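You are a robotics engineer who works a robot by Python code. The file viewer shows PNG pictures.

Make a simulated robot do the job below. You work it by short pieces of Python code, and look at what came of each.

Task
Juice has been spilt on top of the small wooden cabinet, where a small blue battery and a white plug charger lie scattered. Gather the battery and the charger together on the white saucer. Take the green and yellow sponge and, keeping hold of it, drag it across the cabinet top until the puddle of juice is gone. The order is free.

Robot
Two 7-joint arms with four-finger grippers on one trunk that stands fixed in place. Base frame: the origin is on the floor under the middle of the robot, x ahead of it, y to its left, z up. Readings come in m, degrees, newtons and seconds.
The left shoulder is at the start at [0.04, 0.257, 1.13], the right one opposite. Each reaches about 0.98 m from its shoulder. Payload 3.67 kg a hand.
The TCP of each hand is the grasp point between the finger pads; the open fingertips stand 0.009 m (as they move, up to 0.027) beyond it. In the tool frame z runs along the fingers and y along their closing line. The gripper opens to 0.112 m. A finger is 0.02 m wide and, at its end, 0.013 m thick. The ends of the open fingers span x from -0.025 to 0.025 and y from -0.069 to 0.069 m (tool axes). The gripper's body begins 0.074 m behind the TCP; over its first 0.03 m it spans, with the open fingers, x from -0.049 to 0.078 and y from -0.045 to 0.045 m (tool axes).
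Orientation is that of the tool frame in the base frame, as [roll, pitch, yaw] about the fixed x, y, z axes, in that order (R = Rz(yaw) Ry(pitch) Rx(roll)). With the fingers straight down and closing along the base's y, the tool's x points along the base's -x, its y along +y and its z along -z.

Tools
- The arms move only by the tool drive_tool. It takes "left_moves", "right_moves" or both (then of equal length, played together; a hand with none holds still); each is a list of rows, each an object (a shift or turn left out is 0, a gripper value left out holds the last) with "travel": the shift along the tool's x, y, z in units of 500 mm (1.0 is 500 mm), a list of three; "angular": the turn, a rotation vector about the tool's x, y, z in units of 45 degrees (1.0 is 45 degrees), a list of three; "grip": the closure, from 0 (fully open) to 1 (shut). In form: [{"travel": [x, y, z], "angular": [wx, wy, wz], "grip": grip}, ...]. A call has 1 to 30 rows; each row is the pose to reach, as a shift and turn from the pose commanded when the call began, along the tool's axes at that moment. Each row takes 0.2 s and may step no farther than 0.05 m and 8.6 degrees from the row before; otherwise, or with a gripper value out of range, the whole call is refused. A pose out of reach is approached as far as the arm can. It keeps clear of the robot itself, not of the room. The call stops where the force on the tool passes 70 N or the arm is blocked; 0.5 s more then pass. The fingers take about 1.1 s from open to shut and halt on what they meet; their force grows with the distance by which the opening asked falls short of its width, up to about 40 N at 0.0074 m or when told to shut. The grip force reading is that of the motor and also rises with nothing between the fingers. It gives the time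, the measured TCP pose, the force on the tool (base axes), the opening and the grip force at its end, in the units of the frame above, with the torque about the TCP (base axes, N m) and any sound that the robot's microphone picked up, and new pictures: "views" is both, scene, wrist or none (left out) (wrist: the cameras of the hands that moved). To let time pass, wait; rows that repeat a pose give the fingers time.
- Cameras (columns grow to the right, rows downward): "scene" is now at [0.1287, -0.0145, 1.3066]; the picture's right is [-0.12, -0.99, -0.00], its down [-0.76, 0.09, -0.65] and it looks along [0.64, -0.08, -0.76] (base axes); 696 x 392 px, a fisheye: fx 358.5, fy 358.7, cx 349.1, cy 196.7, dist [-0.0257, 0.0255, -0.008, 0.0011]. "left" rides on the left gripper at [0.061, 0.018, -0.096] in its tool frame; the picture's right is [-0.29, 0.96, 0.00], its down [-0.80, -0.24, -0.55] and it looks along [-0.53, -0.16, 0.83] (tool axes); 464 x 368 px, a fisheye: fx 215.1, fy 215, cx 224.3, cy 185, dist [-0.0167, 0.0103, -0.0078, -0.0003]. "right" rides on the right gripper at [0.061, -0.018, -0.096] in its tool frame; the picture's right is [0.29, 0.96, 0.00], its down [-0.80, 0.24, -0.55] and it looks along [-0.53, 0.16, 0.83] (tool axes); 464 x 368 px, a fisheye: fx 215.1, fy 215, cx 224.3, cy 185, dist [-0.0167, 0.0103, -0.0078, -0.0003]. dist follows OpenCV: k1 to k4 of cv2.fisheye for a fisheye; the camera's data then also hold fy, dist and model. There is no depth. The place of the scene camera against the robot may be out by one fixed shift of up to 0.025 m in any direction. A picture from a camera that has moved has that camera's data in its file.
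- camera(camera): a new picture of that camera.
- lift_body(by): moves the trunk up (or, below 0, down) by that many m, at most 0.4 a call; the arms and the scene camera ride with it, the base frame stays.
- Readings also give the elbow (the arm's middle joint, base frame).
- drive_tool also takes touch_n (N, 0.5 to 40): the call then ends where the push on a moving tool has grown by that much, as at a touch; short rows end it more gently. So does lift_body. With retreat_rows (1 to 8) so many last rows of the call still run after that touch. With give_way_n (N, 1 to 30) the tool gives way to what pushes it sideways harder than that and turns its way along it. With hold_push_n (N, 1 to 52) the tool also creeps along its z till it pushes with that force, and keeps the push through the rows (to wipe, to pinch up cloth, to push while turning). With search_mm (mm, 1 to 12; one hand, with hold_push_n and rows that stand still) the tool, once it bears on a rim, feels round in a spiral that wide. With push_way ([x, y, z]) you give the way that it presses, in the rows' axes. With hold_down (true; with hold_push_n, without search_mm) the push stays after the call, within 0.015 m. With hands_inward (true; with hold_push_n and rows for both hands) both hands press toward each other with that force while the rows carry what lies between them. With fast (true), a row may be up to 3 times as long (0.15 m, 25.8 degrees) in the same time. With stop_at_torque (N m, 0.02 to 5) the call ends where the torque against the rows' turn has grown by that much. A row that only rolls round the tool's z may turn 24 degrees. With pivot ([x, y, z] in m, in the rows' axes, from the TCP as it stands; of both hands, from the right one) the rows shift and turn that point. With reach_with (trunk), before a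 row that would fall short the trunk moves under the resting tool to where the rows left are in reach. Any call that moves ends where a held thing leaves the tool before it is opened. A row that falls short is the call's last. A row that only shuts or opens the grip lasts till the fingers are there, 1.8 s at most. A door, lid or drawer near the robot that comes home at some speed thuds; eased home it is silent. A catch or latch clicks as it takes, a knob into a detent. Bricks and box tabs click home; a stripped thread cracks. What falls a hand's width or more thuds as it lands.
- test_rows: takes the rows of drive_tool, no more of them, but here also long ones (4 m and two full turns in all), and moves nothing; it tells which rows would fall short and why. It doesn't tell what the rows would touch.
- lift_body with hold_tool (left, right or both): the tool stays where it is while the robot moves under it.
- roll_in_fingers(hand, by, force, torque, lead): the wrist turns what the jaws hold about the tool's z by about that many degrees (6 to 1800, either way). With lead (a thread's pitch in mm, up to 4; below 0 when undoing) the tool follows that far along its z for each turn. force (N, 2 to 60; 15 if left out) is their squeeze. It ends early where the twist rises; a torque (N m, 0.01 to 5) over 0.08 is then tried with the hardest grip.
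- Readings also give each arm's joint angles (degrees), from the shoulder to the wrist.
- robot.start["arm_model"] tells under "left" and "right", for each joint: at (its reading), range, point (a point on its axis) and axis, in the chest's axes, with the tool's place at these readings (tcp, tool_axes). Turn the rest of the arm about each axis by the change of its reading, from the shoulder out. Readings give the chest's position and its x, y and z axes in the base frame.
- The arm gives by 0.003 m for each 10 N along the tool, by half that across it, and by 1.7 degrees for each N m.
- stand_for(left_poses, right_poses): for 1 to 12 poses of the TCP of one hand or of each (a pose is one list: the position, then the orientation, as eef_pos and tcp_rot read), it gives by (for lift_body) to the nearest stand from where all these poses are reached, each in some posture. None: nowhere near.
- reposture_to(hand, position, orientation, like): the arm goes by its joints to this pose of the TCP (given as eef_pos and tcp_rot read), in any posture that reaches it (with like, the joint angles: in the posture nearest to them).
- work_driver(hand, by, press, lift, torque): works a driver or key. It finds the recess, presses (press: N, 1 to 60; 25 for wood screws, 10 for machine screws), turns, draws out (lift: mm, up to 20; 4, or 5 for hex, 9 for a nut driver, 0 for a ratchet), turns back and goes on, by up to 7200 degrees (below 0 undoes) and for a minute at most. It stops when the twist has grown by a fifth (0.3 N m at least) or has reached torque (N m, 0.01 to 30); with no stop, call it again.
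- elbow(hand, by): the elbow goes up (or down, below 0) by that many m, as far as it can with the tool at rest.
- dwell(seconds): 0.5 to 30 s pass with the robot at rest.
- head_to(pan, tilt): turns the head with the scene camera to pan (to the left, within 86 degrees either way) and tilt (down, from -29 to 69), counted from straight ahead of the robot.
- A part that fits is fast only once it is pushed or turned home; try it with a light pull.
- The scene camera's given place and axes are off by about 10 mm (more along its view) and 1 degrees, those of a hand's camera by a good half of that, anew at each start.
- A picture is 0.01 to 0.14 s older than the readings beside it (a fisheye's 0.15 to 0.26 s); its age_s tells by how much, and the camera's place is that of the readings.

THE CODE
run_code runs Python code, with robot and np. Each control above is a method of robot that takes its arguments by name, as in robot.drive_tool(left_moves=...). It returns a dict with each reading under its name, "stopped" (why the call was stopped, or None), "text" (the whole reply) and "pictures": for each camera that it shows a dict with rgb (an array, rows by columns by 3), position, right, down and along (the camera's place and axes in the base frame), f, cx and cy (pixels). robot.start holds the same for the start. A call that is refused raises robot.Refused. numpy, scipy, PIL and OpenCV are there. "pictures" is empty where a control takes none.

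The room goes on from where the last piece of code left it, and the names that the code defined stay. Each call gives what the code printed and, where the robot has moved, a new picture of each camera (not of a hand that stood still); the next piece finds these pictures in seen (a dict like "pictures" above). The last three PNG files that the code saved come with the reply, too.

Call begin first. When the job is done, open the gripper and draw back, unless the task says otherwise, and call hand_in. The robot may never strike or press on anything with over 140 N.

Request:
begin()

```text
The code runs in /workdir/runs/start0.
t: 0.0
left_eef_pos: [0.5068, 0.0264, 1.0952]
left_tcp_rot: [179.9, 0.0, 179.9]
left_contact_force: [-0.9, 1.2, 0.1]
left_wrist_torque: [-0.04, 0.01, -0.04]
left_width: 0.1118
left_grip_force: 0.0
left_joint angles: [101.7, 26.6, -77.8, 96.8, -77.3, 105.7, -106.9]
left_elbow: [0.3599, 0.3849, 1.2019]
right_eef_pos: [0.4945, -0.4234, 1.0335]
right_tcp_rot: [180.0, -0.1, -179.8]
right_contact_force: [-0.2, -0.8, 1.1]
right_wrist_torque: [-0.01, 0.02, 0.02]
right_width: 0.1115
right_grip_force: 0.0
right_joint angles: [-17.0, 116.1, 21.5, 107.7, 114.5, -84.8, 25.3]
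right_elbow: [0.117, -0.5681, 1.2786]
trunk travel left (down, up): [-0.25, 0.264]
chest position: [0.0054, -0.0012, 1.1284]
chest axes: [[1.0, 0.0002, -0.0043], [-0.0002, 1.0, 0.0015], [0.0043, -0.0015, 1.0]]
head pan, tilt: [-7.0, 49.3]
at 0 s; pictures: scene, right, left
```

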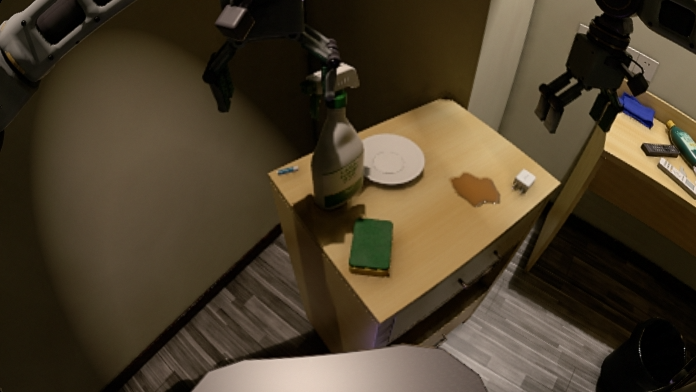

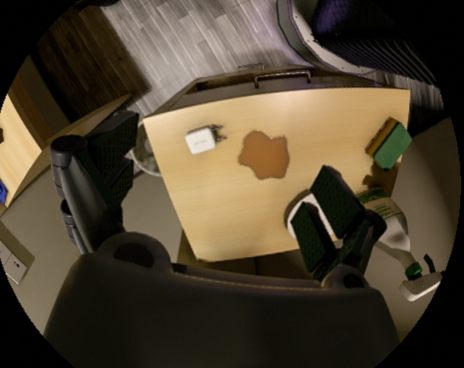

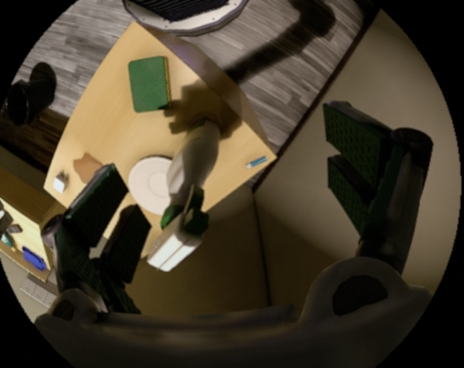

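```python
import cv2, json
from PIL import Image
s=robot.start
for k,v in s.items():
    if k not in('pictures',): print(k, v if k!='text' else '')
for n,p in s['pictures'].items():
    print(n,{k:(v if k!='rgb' else v.shape) for k,v in p.items()})
def save(p,name,scale=3,box=None):
    im=p['rgb'] if isinstance(p,dict) else p
    if box is not None: im=im[box[1]:box[3],box[0]:box[2]]
    im=cv2.resize(np.ascontiguousarray(im).astype(np.uint8),None,fx=scale,fy=scale,interpolation=cv2.INTER_CUBIC)
    Image.fromarray(im).save(name)
save(s['pictures']['scene'],'s0.png',4,(250,40,590,340))
save(s['pictures']['right'],'r0.png',3)
save(s['pictures']['left'],'l0.png',3)
```

```text
stopped None
text 
t 0.0
left_eef_pos [0.5068, 0.0264, 1.0952]
left_tcp_rot [179.9, 0.0, 179.9]
left_contact_force [-0.9, 1.2, 0.1]
left_wrist_torque [-0.04, 0.01, -0.04]
left_width 0.1118
left_grip_force 0.0
left_joint angles [101.7, 26.6, -77.8, 96.8, -77.3, 105.7, -106.9]
left_elbow [0.3599, 0.3849, 1.2019]
right_eef_pos [0.4945, -0.4234, 1.0335]
right_tcp_rot [180.0, -0.1, -179.8]
right_contact_force [-0.2, -0.8, 1.1]
right_wrist_torque [-0.01, 0.02, 0.02]
right_width 0.1115
right_grip_force 0.0
right_joint angles [-17.0, 116.1, 21.5, 107.7, 114.5, -84.8, 25.3]
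right_elbow [0.117, -0.5681, 1.2786]
trunk travel left (down, up) [-0.25, 0.264]
chest position [0.0054, -0.0012, 1.1284]
chest axes [[1.0, 0.0002, -0.0043], [-0.0002, 1.0, 0.0015], [0.0043, -0.0015, 1.0]]
head pan, tilt [-7.0, 49.3]
arm_model {'left': {'at': [101.67, 26.57, -77.77, 96.77, -77.3, 105.73, -106.91], 'range': [[-66.0, 170.0], [-23.0, 147.0], [-147.0, 147.0], [2.0, 144.0], [-164.0, 164.0], [-115.0, 115.0], [-172.0, 172.0]], 'point': [[0.0352, 0.1828, 0.0008], [0.0352, 0.2582, 0.0007], [0.1274, 0.3054, 0.0201], [0.3551, 0.3873, 0.075], [0.4203, 0.2807, 0.1172], [0.4958, 0.0307, 0.192], [0.4963, 0.0305, 0.137]], 'axis': [[0.0, -1.0, 0.0015], [-0.2065, 0.0015, 0.9784], [-0.8751, -0.4476, -0.184], [0.2945, -0.1908, -0.9364], [-0.2782, 0.9203, -0.275], [0.9567, 0.2912, 0.0068], [-0.0077, 0.0019, 1.0]], 'slides': [False, False, False, False, False, False, False], 'tcp': [0.4975, 0.0302, -0.0295], 'tool_axes': [[-1.0, -0.0003, -0.0077], [-0.0003, 1.0, -0.0019], [0.0077, -0.0019, -1.0]]}, 'right': {'at': [-16.96, 116.12, 21.48, 107.72, 114.47, -84.84, 25.34], 'range': [[-66.0, 170.0], [-23.0, 147.0], [-147.0, 147.0], [2.0, 144.0], [-164.0, 164.0], [-115.0, 115.0], [-172.0, 172.0]], 'point': [[0.0352, -0.1794, 0.0013], [0.0351, -0.2548, 0.0015], [0.0485, -0.3495, 0.0461], [0.1115, -0.565, 0.1516], [0.2403, -0.5365, 0.1544], [0.4849, -0.4206, 0.1316], [0.4853, -0.4207, 0.0766]], 'axis': [[0.0, -1.0, 0.0015], [-0.9578, 0.0004, 0.2875], [0.1266, -0.8973, 0.423], [-0.1104, 0.411, 0.9049], [0.9005, 0.4267, -0.0839], [0.4286, -0.9035, 0.0049], [0.0076, -0.0018, -1.0]], 'slides': [False, False, False, False, False, False, False], 'tcp': [0.4866, -0.421, -0.0899], 'tool_axes': [[-1.0, -0.0007, -0.0076], [-0.0007, 1.0, -0.0018], [0.0076, -0.0018, -1.0]]}}
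scene {'position': array([ 0.1287, -0.0145,  1.3066]), 'right': array([-0.1211, -0.9926, -0.001 ]), 'down': array([-0.7551,  0.0927, -0.649 ]), 'along': array([ 0.6443, -0.0779, -0.7608]), 'f': 358.5, 'cx': 349.1, 'cy': 196.7, 'fy': 358.7, 'dist': array([-0.0257,  0.0255, -0.008 ,  0.0011]), 'model': 'fisheye', 'age_s': 0.188, 'rgb': (392, 696, 3)}
right {'position': array([ 0.4351, -0.4433,  1.1279]), 'right': array([-0.2895,  0.9571,  0.0022]), 'down': array([0.7971, 0.2399, 0.554 ]), 'along': array([ 0.5298,  0.1622, -0.8325]), 'f': 215.1, 'cx': 224.3, 'cy': 185.0, 'fy': 215.0, 'dist': array([-0.0167,  0.0103, -0.0078, -0.0003]), 'model': 'fisheye', 'age_s': 0.236, 'rgb': (368, 464, 3)}
left {'position': array([0.4464, 0.0461, 1.192 ]), 'right': array([0.2889, 0.9574, 0.0018]), 'down': array([ 0.7973, -0.2417,  0.5531]), 'along': array([ 0.53  , -0.1584, -0.8331]), 'f': 215.1, 'cx': 224.3, 'cy': 185.0, 'fy': 215.0, 'dist': array([-0.0167,  0.0103, -0.0078, -0.0003]), 'model': 'fisheye', 'age_s': 0.2, 'rgb': (368, 464, 3)}
at 0 s; pictures: s0.png, r0.png, l0.png
```

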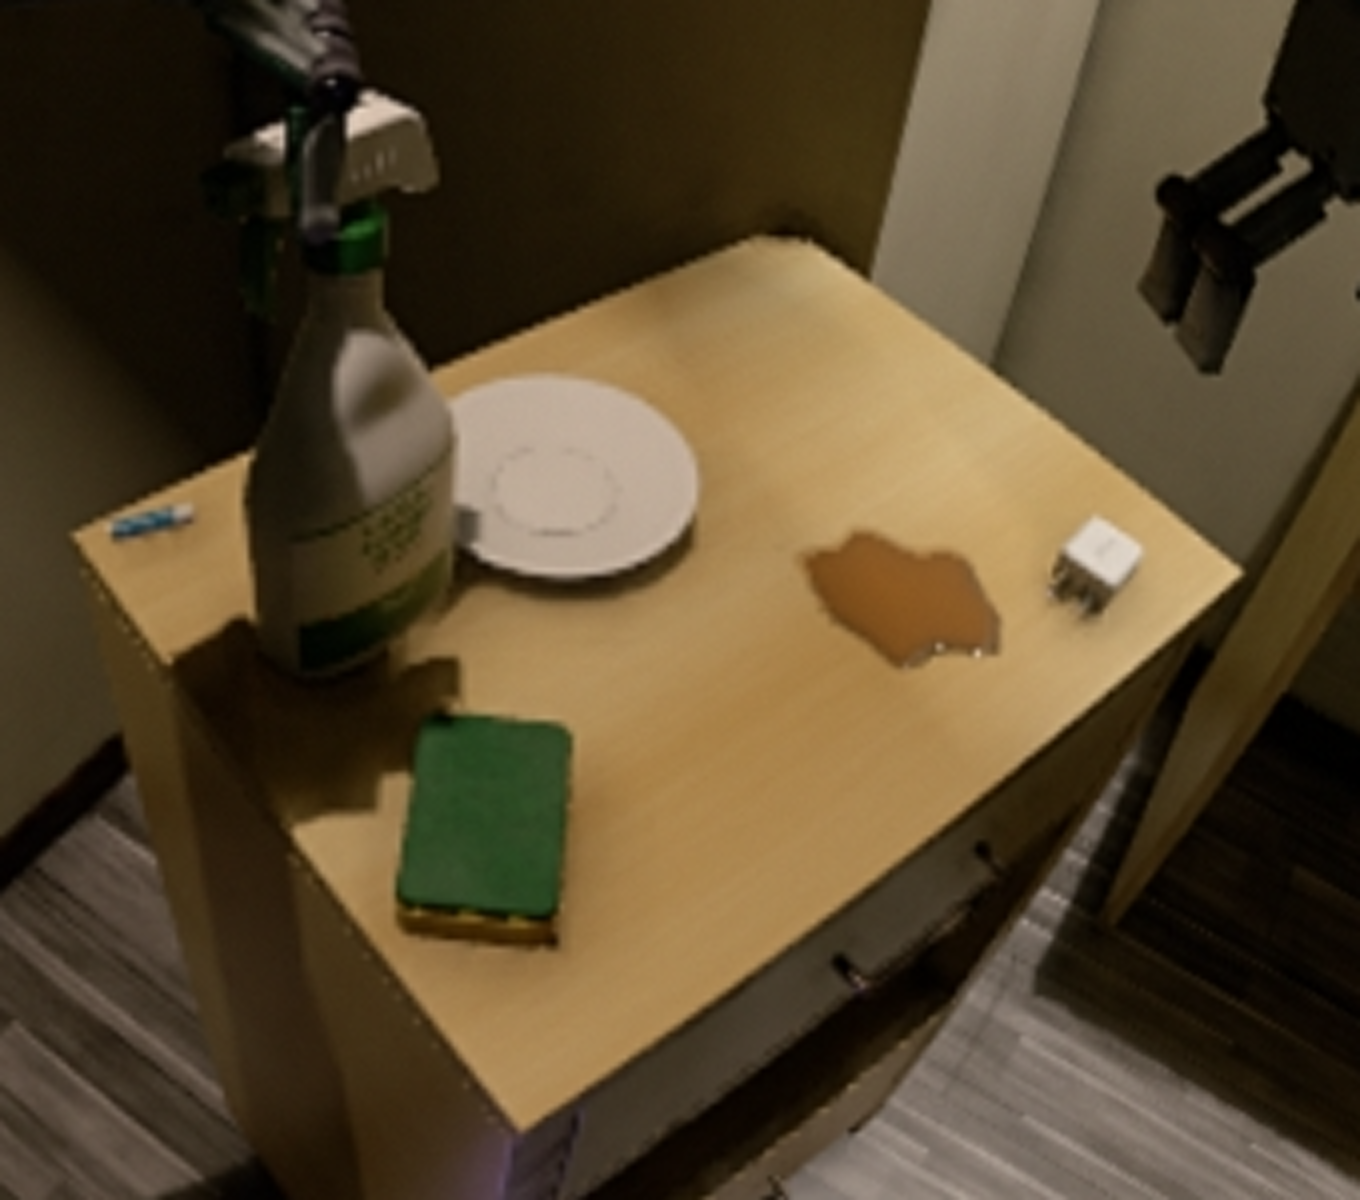

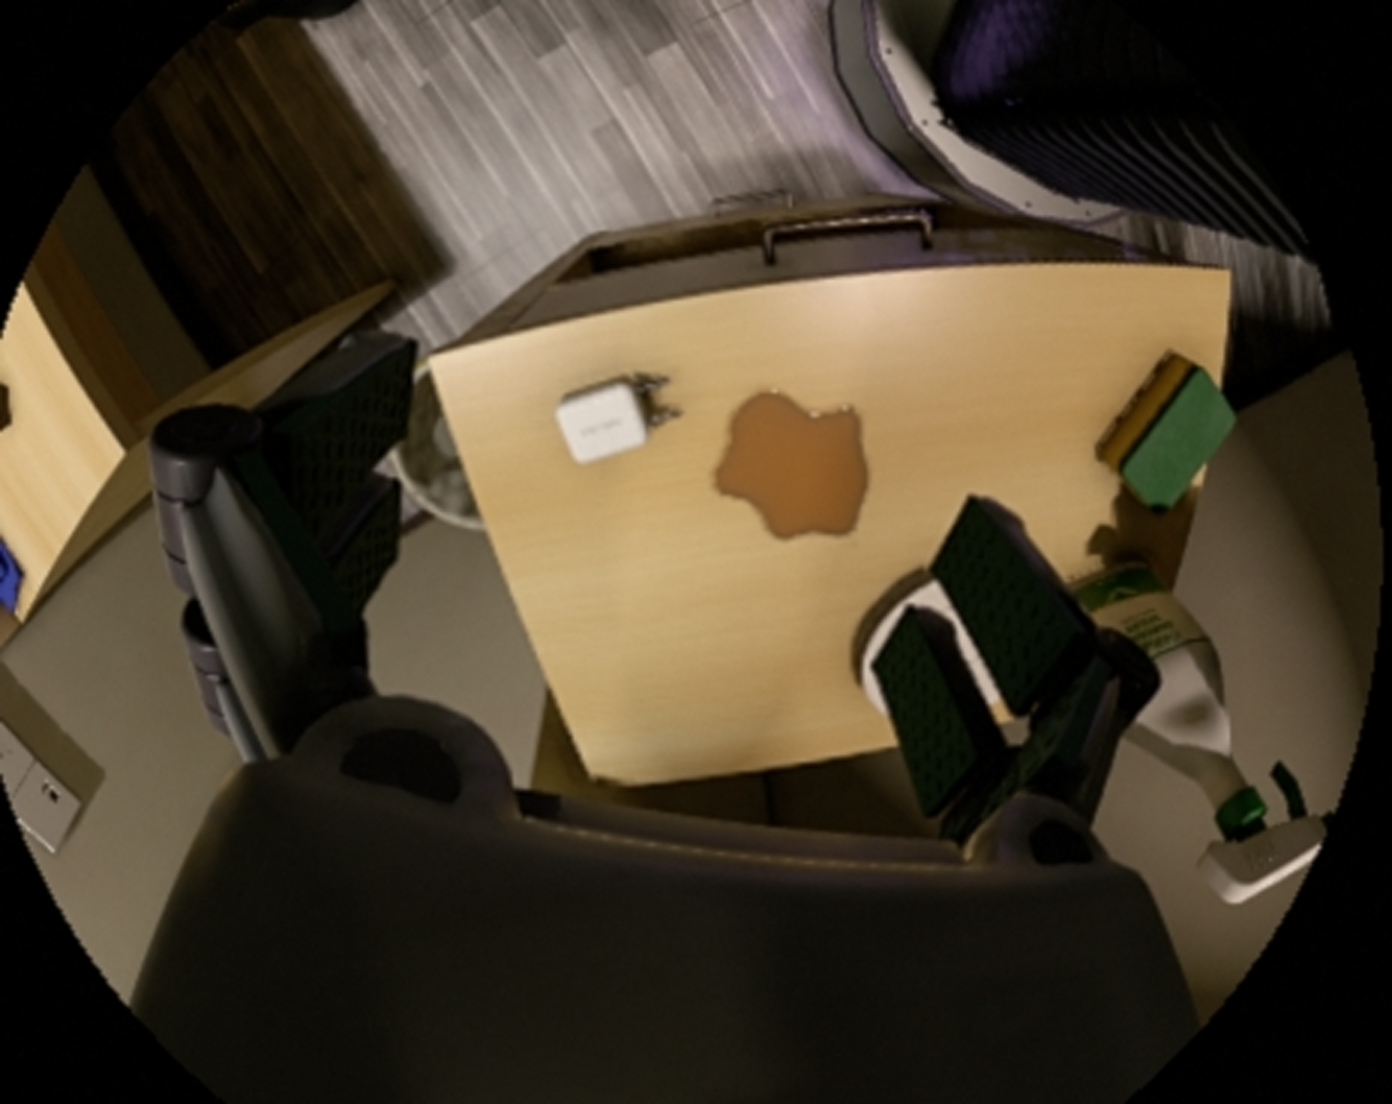

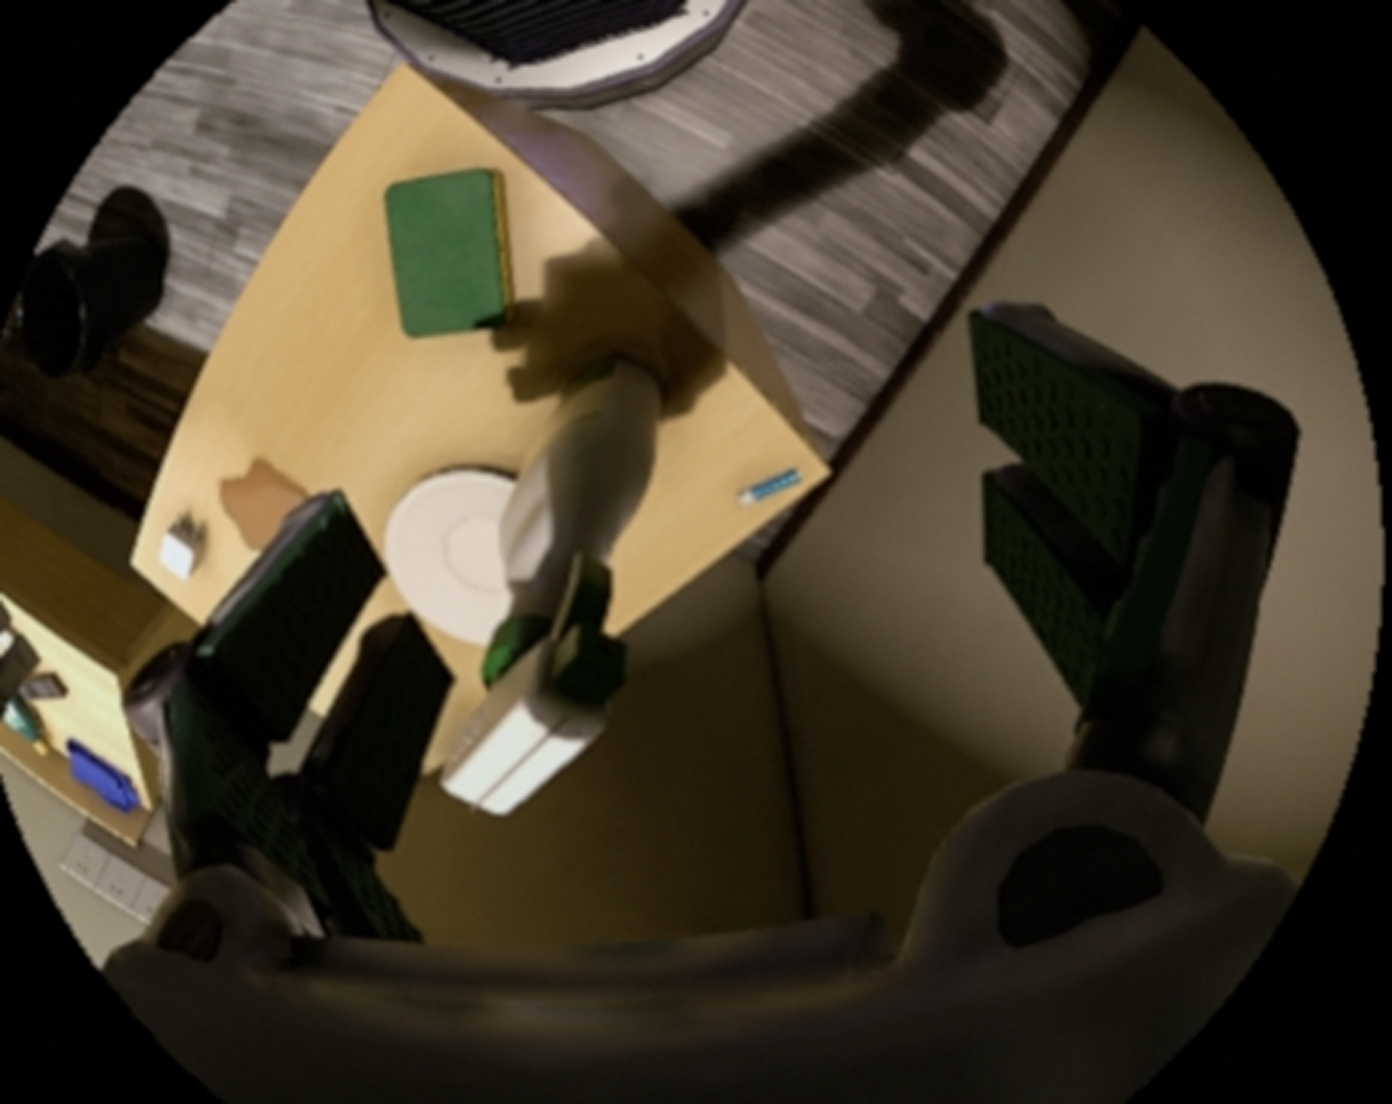

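```python
from scipy.spatial.transform import Rotation as Rot
def Rc(p): return np.array([p['right'],p['down'],p['along']]).T
def ray(p,u,v):
    x=(u-p['cx'])/p['f']; y=(v-p['cy'])/p['fy']
    td=np.hypot(x,y); k=p['dist']; t=td
    for _ in range(30):
        f=t*(1+k[0]*t**2+k[1]*t**4+k[2]*t**6+k[3]*t**8)-td
        df=1+3*k[0]*t**2+5*k[1]*t**4+7*k[2]*t**6+9*k[3]*t**8
        t-=f/df
    d=np.array([np.sin(t)*x/max(td,1e-9),np.sin(t)*y/max(td,1e-9),np.cos(t)])
    d=Rc(p)@d
    return np.array(p['position']),d/np.linalg.norm(d)
def proj(p,X):
    X=np.atleast_2d(X)
    c=(X-p['position'])@Rc(p)
    r=np.hypot(c[:,0],c[:,1]); t=np.arctan2(r,c[:,2]); k=p['dist']
    td=t*(1+k[0]*t**2+k[1]*t**4+k[2]*t**6+k[3]*t**8)
    return np.stack([p['cx']+p['f']*td*c[:,0]/np.maximum(r,1e-9),p['cy']+p['fy']*td*c[:,1]/np.maximum(r,1e-9)],1)
def onz(p,u,v,z):
    o,d=ray(p,u,v); return o+d*(z-o[2])/d[2]
def tri(obs):
    A=np.zeros((3,3));b=np.zeros(3);rs=[]
    for p,u,v in obs:
        o,d=ray(p,u,v);M=np.eye(3)-np.outer(d,d);A+=M;b+=M@o;rs.append((o,M))
    X=np.linalg.solve(A,b)
    return X.round(4),[round(float(np.linalg.norm(M@(X-o))),4) for o,M in rs]
P0=s['pictures'];S,Rr,L=P0['scene'],P0['right'],P0['left']
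def sc(x,y): return (S,250+(x+.5)/4-.5,40+(y+.5)/4-.5)
def rr(x,y): return (Rr,(x+.5)/3-.5,(y+.5)/3-.5)
def ll(x,y): return (L,(x+.5)/3-.5,(y+.5)/3-.5)
print('near corner',tri([sc(525,1130),rr(1229,270),ll(405,64)]))
print('right corner',tri([sc(1241,572),rr(430,357),ll(132,564)]))
print('left corner',tri([sc(74,537),ll(831,471)]))
print('far corner',tri([sc(790,232),rr(593,780)]))
print('battery',tri([sc(152,522),ll(770,487)]))
print('charger top',tri([sc(1100,552),rr(601,425),ll(177,556)]))
print('sponge c1',tri([sc(572,728),rr(1120,470),ll(408,337)]))
print('sponge c2',tri([sc(555,915),rr(1198,366),ll(386,186)]))
print('sponge c3',tri([sc(398,900),rr(1238,417),ll(492,169)]))
print('sponge c4',tri([sc(422,716),rr(1160,513),ll(508,322)]))
print('saucer ctr',tri([sc(555,490),ll(485,550)]))
print('puddle',tri([sc(905,598),rr(795,467),ll(265,505)]))
print('bottle top',tri([sc(400,105),rr(1230,900),ll(470,808)]))
print('bottle neck',tri([sc(345,245),rr(1240,812),ll(525,655)]))
```

```text
near corner (array([ 0.3151, -0.0842,  0.7867]), [0.0016, 0.0066, 0.0056])
right corner (array([ 0.5518, -0.5443,  0.7966]), [0.0067, 0.0065, 0.0048])
left corner (array([0.6877, 0.0997, 0.7496]), [0.0019, 0.0019])
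far corner (array([ 0.8983, -0.3765,  0.7821]), [0.0045, 0.0045])
battery (array([0.6809, 0.0522, 0.7621]), [0.0003, 0.0003])
charger top (array([ 0.5596, -0.4417,  0.8154]), [0.0076, 0.0063, 0.0056])
sponge c1 (array([ 0.4827, -0.133 ,  0.8181]), [0.004, 0.0051, 0.0028])
sponge c2 (array([ 0.3926, -0.1089,  0.8175]), [0.0026, 0.0075, 0.0059])
sponge c3 (array([ 0.4071, -0.0471,  0.8179]), [0.0025, 0.0041, 0.0018])
sponge c4 (array([ 0.4979, -0.0703,  0.8152]), [0.0029, 0.004, 0.0023])
saucer ctr (array([ 0.6517, -0.1626,  0.7917]), [0.0035, 0.0035])
puddle (array([ 0.5593, -0.3292,  0.7935]), [0.0072, 0.0083, 0.0063])
bottle top (array([ 0.6079, -0.0773,  1.0551]), [0.0109, 0.0006, 0.0107])
bottle neck (array([ 0.5865, -0.0532,  1.0053]), [0.0094, 0.0029, 0.007])
at 0 s; pictures: none, as the robot has not moved
```

```python
for n,o in [('bb1',ll(1135,25)),('bb2',ll(950,290)),('bb3',ll(830,470)),('corner',ll(757,562)),('sbb',(S,100,388)),('sbb2',(S,280,232))]:
    print(n,onz(*o,0).round(3))
for n,o in [('bat',sc(152,522)),('batL',ll(770,487)),('lc',sc(74,537)),('lcL',ll(831,471)),('far1',sc(755,235)),('far2',sc(812,240)),('farR',rr(593,780))]:
    print(n,onz(*o,0.793).round(3))
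def topmap(p,z,xr=(0.25,0.95),yr=(-0.62,0.18),res=0.0007,grid=0.05):
    xs=np.arange(xr[1],xr[0],-res); ys=np.arange(yr[1],yr[0],-res)
    X,Y=np.meshgrid(xs,ys,indexing='ij')
    uv=proj(p,np.stack([X.ravel(),Y.ravel(),np.full(X.size,z)],1)).astype(np.float32)
    im=cv2.remap(np.ascontiguousarray(p['rgb']).astype(np.uint8),uv[:,0].reshape(X.shape),uv[:,1].reshape(X.shape),cv2.INTER_CUBIC)
    if grid:
        ov=im.copy()
        for x in np.arange(np.ceil(xr[0]/grid)*grid,xr[1],grid):
            r=int(round((xr[1]-x)/res)); cv2.line(ov,(0,r),(im.shape[1],r),(0,255,255),1); cv2.putText(im,'%.3f'%x,(2,r-2),0,0.45,(255,0,0),1); cv2.putText(ov,'%.3f'%x,(2,r-2),0,0.45,(255,0,0),1)
        for y in np.arange(np.ceil(yr[0]/grid)*grid,yr[1],grid):
            c=int(round((yr[1]-y)/res)); cv2.line(ov,(c,0),(c,im.shape[0]),(0,255,255),1); cv2.putText(im,'%.3f'%y,(c+2,12),0,0.45,(255,0,0),1); cv2.putText(ov,'%.3f'%y,(c+2,12),0,0.45,(255,0,0),1)
        im=cv2.addWeighted(im,0.7,ov,0.3,0)
    return im
for n,p in P0.items(): Image.fromarray(topmap(p,0.79)).save('m_%s.png'%n)
```

```text
bb1 [0.228 1.101 0.   ]
bb2 [0.768 0.509 0.   ]
bb3 [1.093 0.194 0.   ]
corner [ 1.274 -0.007  0.   ]
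sbb [0.341 0.985 0.   ]
sbb2 [1.066 0.185 0.   ]
bat [0.65  0.049 0.793]
batL [0.664 0.051 0.793]
lc [0.644 0.089 0.793]
lcL [0.664 0.096 0.793]
far1 [ 0.872 -0.341  0.793]
far2 [ 0.865 -0.379  0.793]
farR [ 0.891 -0.378  0.793]
at 0 s; pictures: m_scene.png, m_right.png, m_left.png
```

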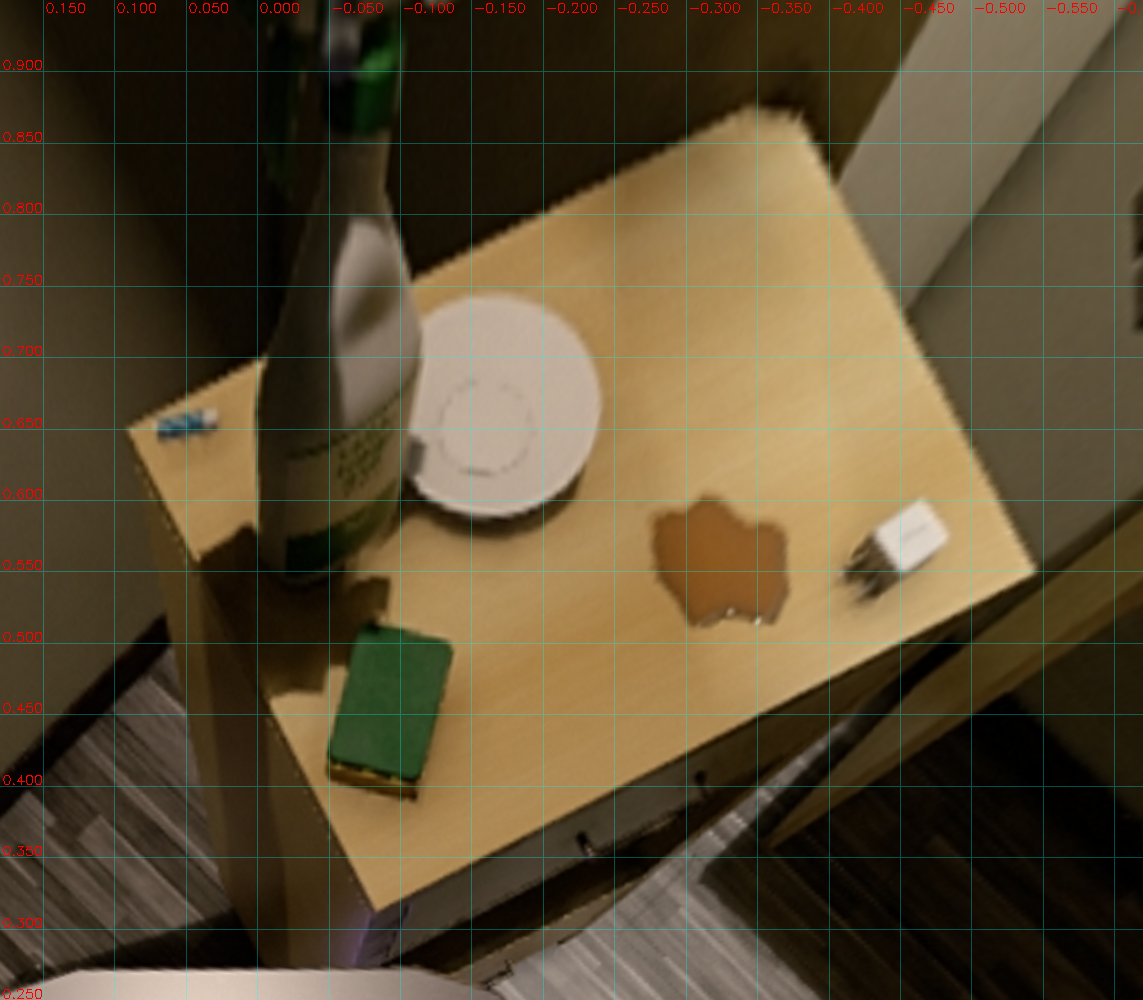

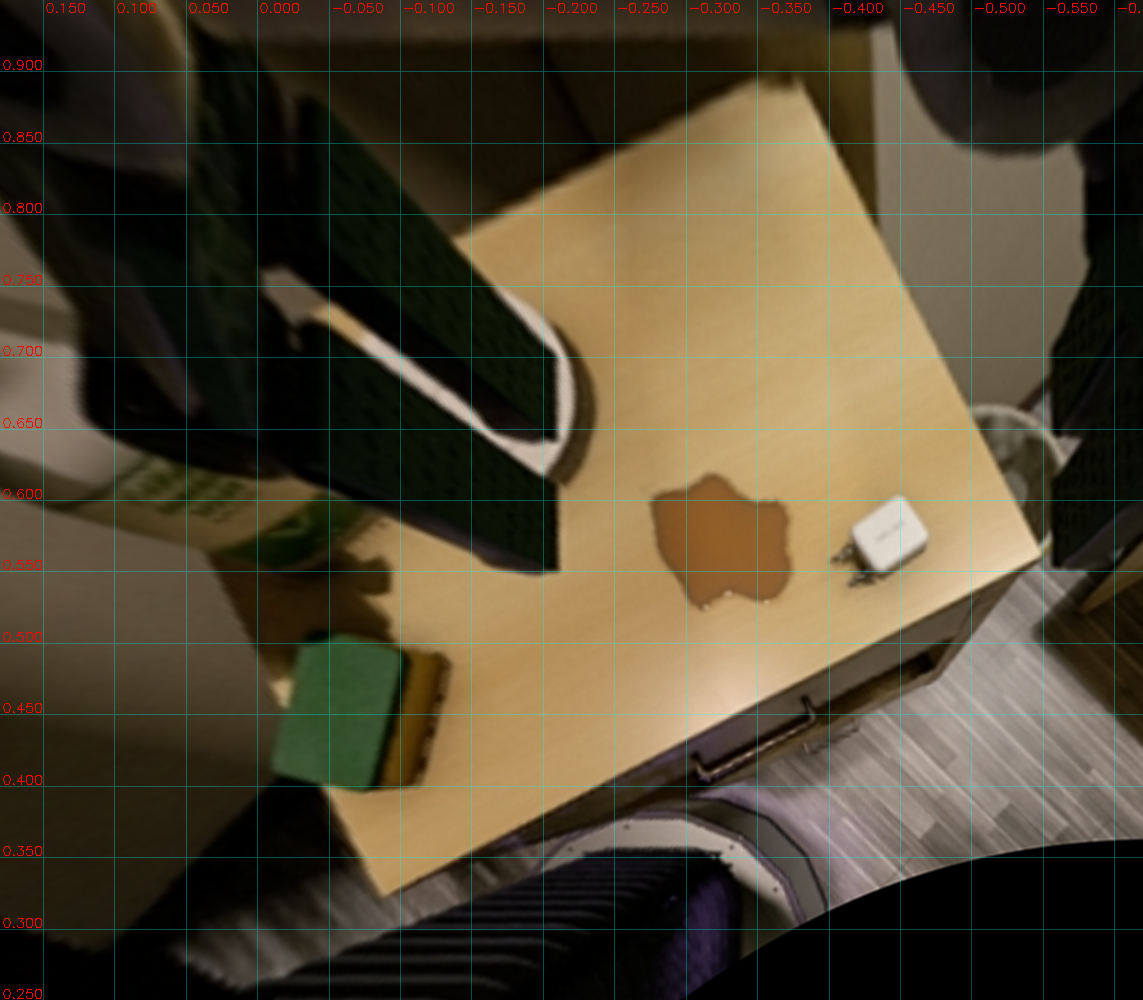

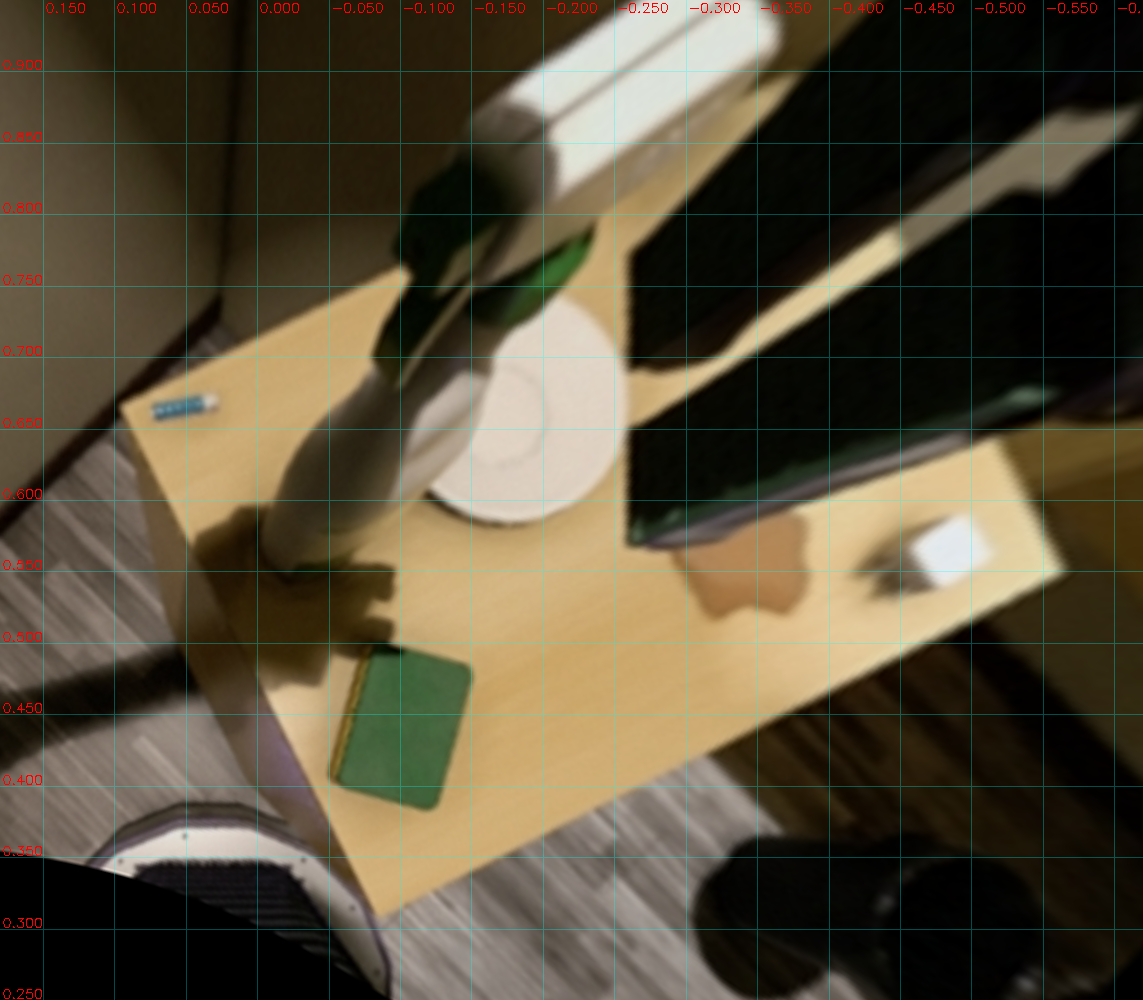

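```python
state={'r':robot.start}
def upd(r):
    if 'left_eef_pos' in r: state['r']=r
    return r
def pose(h):
    r=state['r']; return np.array(r[h+'_eef_pos']),Rot.from_euler('xyz',r[h+'_tcp_rot'],degrees=True)
def down(yaw,tilt_axis=None,tilt=0):
    # fingers down; yaw=0: tool x along base -x, tool y along +y
    R=Rot.from_euler('z',yaw,degrees=True)*Rot.from_euler('xyz',[180,0,180],degrees=True)
    if tilt: R=Rot.from_rotvec(np.array(tilt_axis,float)/np.linalg.norm(tilt_axis)*np.radians(tilt))*R
    return R
def mkrows(h,wps,step=0.03,astep=7,grip=None,start=None):
    p0,R0=start or pose(h); rows=[]; pa,Ra=p0,R0
    for w in wps:
        pb=np.array(w[0],float) if w[0] is not None else pa; Rb=w[1] if len(w)>1 and w[1] is not None else Ra
        rv=(Ra.inv()*Rb).as_rotvec()
        n=max(1,int(np.ceil(max(np.linalg.norm(pb-pa)/step,np.degrees(np.linalg.norm(rv))/astep))))
        for i in range(1,n+1):
            p=pa+(pb-pa)*i/n; R=Ra*Rot.from_rotvec(rv*i/n)
            row={'travel':(R0.inv().apply(p-p0)/0.5).tolist(),'angular':(np.degrees((R0.inv()*R).as_rotvec())/45).tolist()}
            if grip is not None: row['grip']=grip
            rows.append(row)
        pa,Ra=pb,Rb
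    return rows
def rep(r,h):
    print('t',r.get('t'),'stop',r['stopped'],'|',h,r[h+'_eef_pos'],r[h+'_tcp_rot'],'F',r[h+'_contact_force'],'w',r[h+'_width'],'gf',r[h+'_grip_force'],'elbow',r[h+'_elbow'],'q',r[h+'_joint angles'])
    known=('t','stopped','text','pictures')
    ex={k:v for k,v in r.items() if k not in known and not k.startswith(('left_','right_','chest','trunk','head'))}
    if ex: print('  extra',ex)
def move(h,wps,step=0.03,astep=7,grip=None,views=None,**kw):
    rows=mkrows(h,wps,step,astep,grip)
    assert len(rows)<=30,len(rows)
    a={h+'_moves':rows}; a.update(kw)
    if views: a['views']=views
    r=upd(robot.drive_tool(**a)); rep(r,h); return r
def test(h,wps,step=0.05,astep=8.5):
    rows=mkrows(h,wps,step,astep)
    r=robot.test_rows(**{h+'_moves':rows}); print(r['text']); return r
def grip(h,g,n=1,views=None):
    a={h+'_moves':[{'grip':g}]*n}
    if views: a['views']=views
    r=upd(robot.drive_tool(**a)); rep(r,h); return r
r=move('left',[([0.50,0.04,1.13],None),([0.50,0.16,1.13],None)],views='both')
print(r['text'])
L1=r['pictures']['left']; S1=r['pictures']['scene']
test('left',[([0.60,0.16,1.10],down(-45)),([0.66,0.10,1.0],down(-85)),([0.66,0.05,0.81],down(-85))])
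```

```text
t 2.5 stop None | left [0.4984, 0.1608, 1.1295] [179.9, 0.0, 179.9] F [-0.3, -0.6, -0.5] w 0.1118 gf 0.1 elbow [0.2847, 0.4844, 1.2362] q [112.5, 45.6, -85.5, 104.0, -69.2, 105.7, -118.1]
  extra {"left joints allow a turn about the tool's z of": [50.0, -310.0]}
t: 2.5
left_eef_pos: [0.4984, 0.1608, 1.1295]
left_tcp_rot: [179.9, 0.0, 179.9]
left_contact_force: [-0.3, -0.6, -0.5]
left_wrist_torque: [-0.03, 0.0, 0.02]
left_width: 0.1118
left_grip_force: 0.1
left_joint angles: [112.5, 45.6, -85.5, 104.0, -69.2, 105.7, -118.1]
left_elbow: [0.2847, 0.4844, 1.2362]
right_eef_pos: [0.4942, -0.4234, 1.0331]
right_tcp_rot: [180.0, -0.1, -179.8]
right_contact_force: [-0.2, -0.2, 0.6]
right_wrist_torque: [-0.02, 0.01, 0.04]
right_width: 0.1115
right_grip_force: 0.1
right_joint angles: [-17.0, 116.0, 21.4, 107.7, 114.5, -84.8, 25.2]
right_elbow: [0.117, -0.5681, 1.2786]
left joints allow a turn about the tool's z of: [50.0, -310.0]
trunk travel left (down, up): [-0.25, 0.264]
chest position: [0.0051, -0.0011, 1.13]
chest axes: [[1.0, 0.0001, -0.0041], [0.0, 1.0, 0.0009], [0.0041, -0.0009, 1.0]]
head pan, tilt: [-7.0, 49.3]
left hand would fall short: row 7, 8, 9, 10, 11, 12, 13, 14, 15 (row 7: joint 6, 7 at its end (1 is at the shoulder); short by 0.027 m and 9.0 degrees; another posture of the arm reaches the last pose; with reach_with the robot looks for a place from which the rows are in reach)
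at 2 s; pictures: scene, left
```

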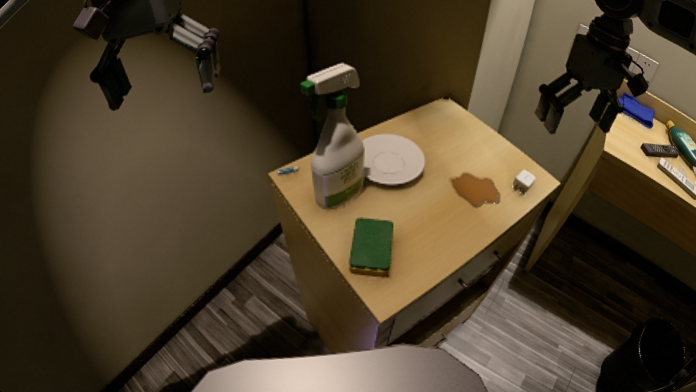

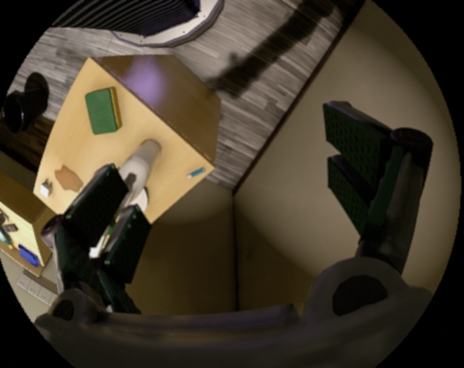

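```python
from scipy.optimize import least_squares
AM=robot.start['arm_model']
def fk(h,q,chest=None):
    m=AM[h]; r=state['r']
    cp=np.array(chest if chest is not None else r['chest position']); CA=np.array(r['chest axes']).T
    R=np.eye(3);t=np.zeros(3);pts=[]
    for i in range(7):
        a=np.array(m['axis'][i]);a=a/np.linalg.norm(a);p=np.array(m['point'][i])
        pts.append(R@p+t)
        Ri=Rot.from_rotvec(a*np.radians(q[i]-m['at'][i])).as_matrix()
        t=R@(p-Ri@p)+t;R=R@Ri
    tcp=R@np.array(m['tcp'])+t; Rt=R@np.array(m['tool_axes']).T
    return cp+CA@tcp,Rot.from_matrix(CA@Rt),np.array([cp+CA@p for p in pts])
print(fk('left',state['r']['left_joint angles'])[0],state['r']['left_eef_pos'])
def ik(h,p,R,q0,w=0.002,chest=None):
    rg=np.array(AM[h]['range']);q0=np.clip(np.array(q0,float),rg[:,0]+1,rg[:,1]-1)
    def f(q):
        pp,RR,_=fk(h,q,chest); return np.r_[(pp-p)*100,(RR*R.inv()).as_rotvec()*30,w*(q-q0)]
    so=least_squares(f,q0,bounds=(rg[:,0],rg[:,1]))
    return so.x,np.abs(so.fun[:6]).max()
ql=state['r']['left_joint angles']
for q0 in ([112.5,45.6,-85.5,104,-69,105,150],[112.5,45.6,-85.5,104,110,-105,-20]):
  for p in ([0.45,0.33,1.05],[0.66,0.2,1.0],[0.66,0.05,0.95],[0.66,0.05,0.81]):
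    q,e=ik('left',np.array(p),down(-82),q0); print(p,q.round(),round(e,3),fk('left',q)[2][[3,5]].round(3).tolist())
save(S1,'s1.png',7,(260,50,440,230)); save(L1,'l1.png',6,(30,40,250,270))
```

```text
[0.49412453 0.16350522 1.13369106] [0.4984, 0.1608, 1.1295]
[0.45, 0.33, 1.05] [109.  74. -90. 119. -77. 104. 144.] 0.0 [[0.159, 0.587, 1.171], [0.45, 0.33, 1.272]]
[0.66, 0.2, 1.0] [101.  36. -95.  77. -81.  94. 139.] 0.0 [[0.338, 0.437, 1.188], [0.66, 0.2, 1.222]]
[0.66, 0.05, 0.95] [ 98.  18. -96.  69. -82.  89. 149.] 0.001 [[0.381, 0.338, 1.172], [0.66, 0.05, 1.172]]
[0.66, 0.05, 0.81] [  87.   17. -100.   67.  -88.   79.  148.] 0.001 [[0.385, 0.331, 1.109], [0.66, 0.05, 1.032]]
[0.45, 0.33, 1.05] [ 108.   74.  -89.  119.  103. -104.  -36.] 0.0 [[0.16, 0.587, 1.17], [0.45, 0.33, 1.272]]
[0.66, 0.2, 1.0] [101.  36. -94.  77.  98. -94. -41.] 0.0 [[0.339, 0.437, 1.187], [0.66, 0.2, 1.222]]
[0.66, 0.05, 0.95] [ 97.  18. -95.  69.  97. -90. -31.] 0.001 [[0.381, 0.338, 1.171], [0.66, 0.05, 1.172]]
[0.66, 0.05, 0.81] [  87.   17. -100.   67.   92.  -79.  -32.] 0.001 [[0.385, 0.331, 1.108], [0.66, 0.05, 1.032]]
at 2 s; pictures: s1.png, l1.png
```

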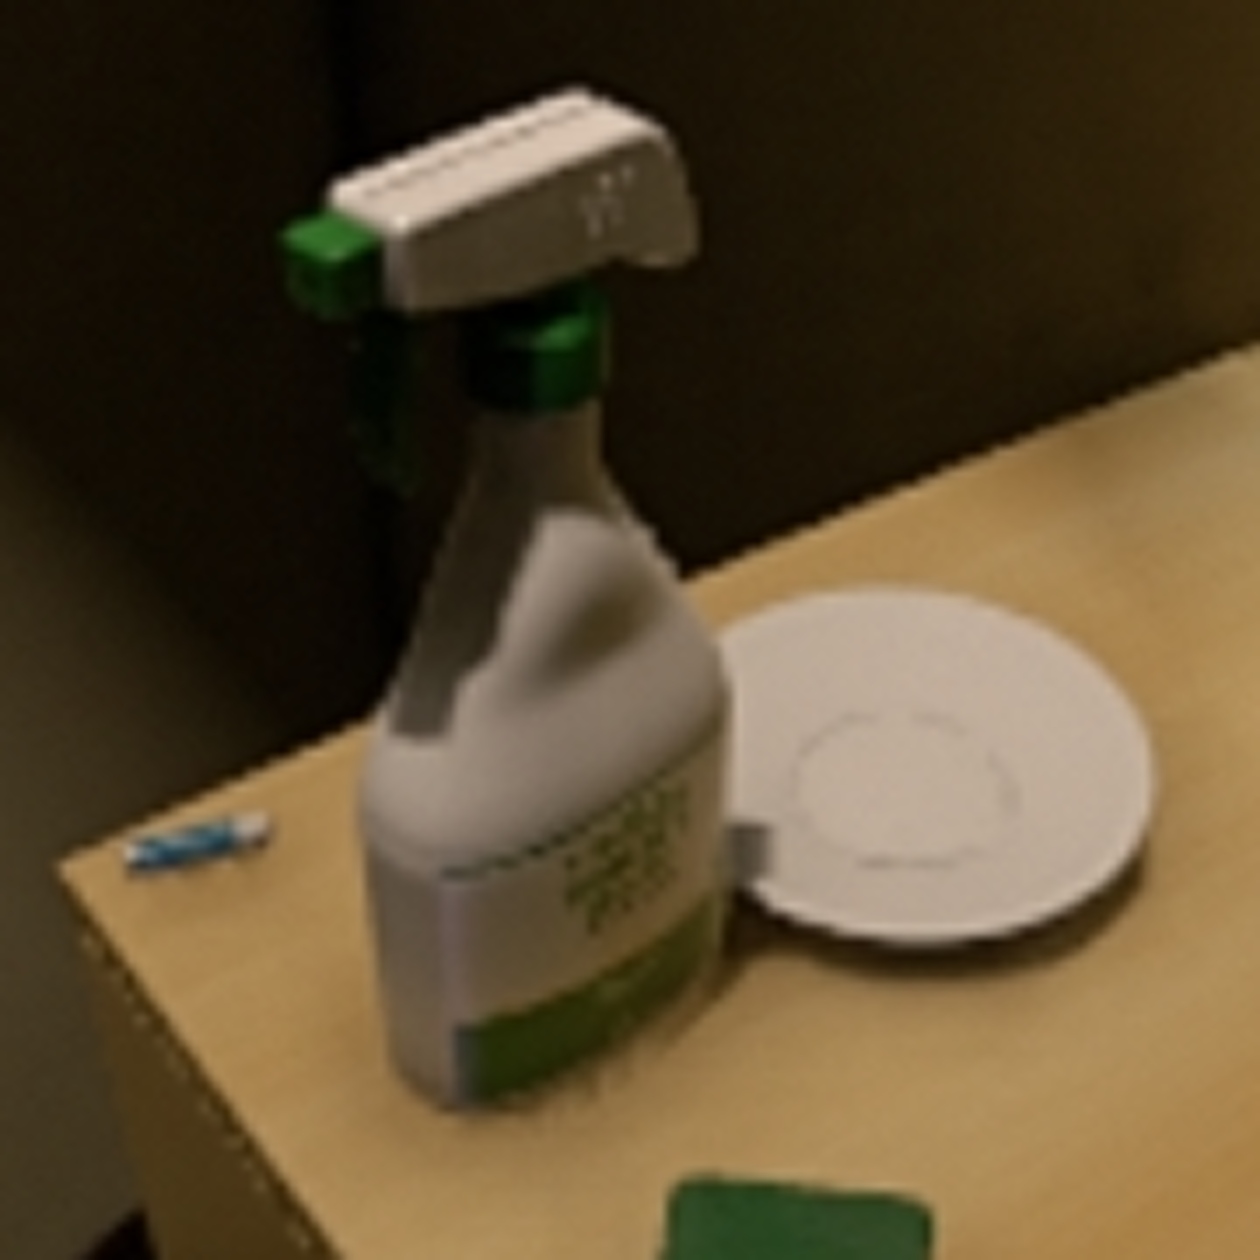

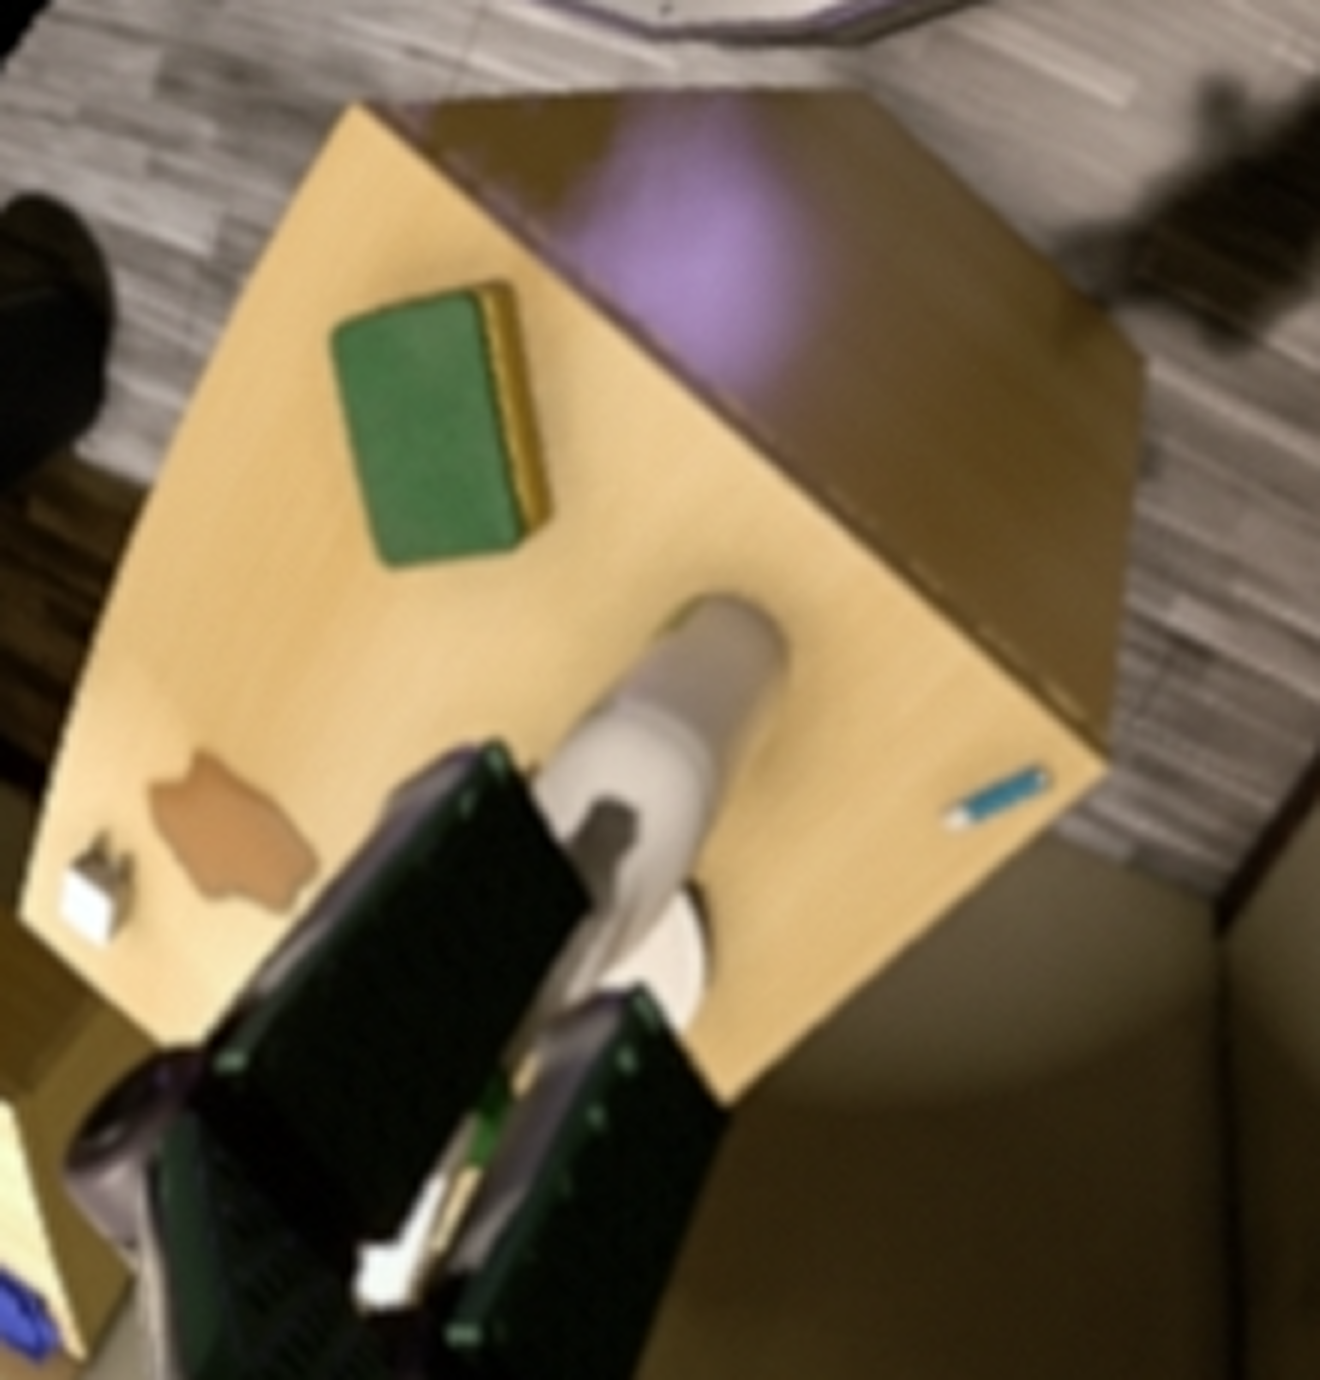

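```python
def s1(x,y): return (S1,260+(x+.5)/7-.5,50+(y+.5)/7-.5)
def l1(x,y): return (L1,30+(x+.5)/6-.5,40+(y+.5)/6-.5)
print('nozzle',tri([s1(305,275),ll(590,680)]))
print('head back',tri([s1(620,105),ll(470,805)]))
print('head front',tri([s1(365,205),ll(565,725)]))
print('near corner L-L',tri([l1(355,100),ll(405,64)]))
print('left corner L-L',tri([l1(1110,772),ll(831,471)]))
print('bat L-L',tri([l1(998,798),ll(770,487)]))
r=move('left',[([0.56,0.24,1.05],down(0))])
r=move('left',[(None,down(140))],astep=14)
r=move('left',[(None,down(278))],astep=14)
r=move('left',[([0.66,0.17,0.98],down(-82))],views='both')
L2=r['pictures']['left']; save(L2,'l2.png',3)
```

```text
nozzle (array([ 0.5629, -0.009 ,  1.048 ]), [0.012, 0.012])
head back (array([ 0.5993, -0.0721,  1.0614]), [0.0095, 0.0095])
head front (array([ 0.5695, -0.0202,  1.0588]), [0.0106, 0.0106])
near corner L-L (array([ 0.3128, -0.0795,  0.8023]), [0.0016, 0.0016])
left corner L-L (array([0.6534, 0.0939, 0.8109]), [0.0005, 0.0005])
bat L-L (array([0.6505, 0.0513, 0.8151]), [0.0014, 0.0014])
t 4.1 stop None | left [0.5601, 0.241, 1.0508] [179.9, -0.1, 179.9] F [1.1, 1.1, 0.4] w 0.1118 gf 0.0 elbow [0.2709, 0.5129, 1.1937] q [106.1, 52.0, -90.5, 99.3, -78.2, 100.4, -131.6]
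  extra {"left joints allow a turn about the tool's z of": [40.0, -310.0]}
t 6.8 stop None | left [0.5599, 0.2414, 1.0508] [-179.9, -0.2, -39.7] F [-0.3, 0.2, -0.3] w 0.1118 gf 0.1 elbow [0.2656, 0.5096, 1.22] q [111.8, 52.1, -97.8, 99.8, -75.4, 96.7, 7.9]
  extra {"left joints allow a turn about the tool's z of": [180.0, -170.0]}
t 9.4 stop None | left [0.5606, 0.2424, 1.0503] [-179.7, 0.0, 98.0] F [-0.3, -0.2, 0.1] w 0.1118 gf 0.0 elbow [0.2574, 0.5104, 1.2408] q [119.3, 50.9, -106.8, 99.4, -71.0, 93.3, 144.4]
  extra {"left joints allow a turn about the tool's z of": [320.0, -30.0]}
t 10.9 stop None | left [0.66, 0.1693, 0.9797] [-179.6, 0.1, 97.9] F [-0.6, 0.2, -0.9] w 0.1118 gf 0.0 elbow [0.338, 0.419, 1.2235] q [109.2, 32.2, -108.3, 77.9, -72.4, 86.0, 140.3]
  extra {"left joints allow a turn about the tool's z of": [310.0, -30.0]}
at 11 s; pictures: scene, left, l2.png
```

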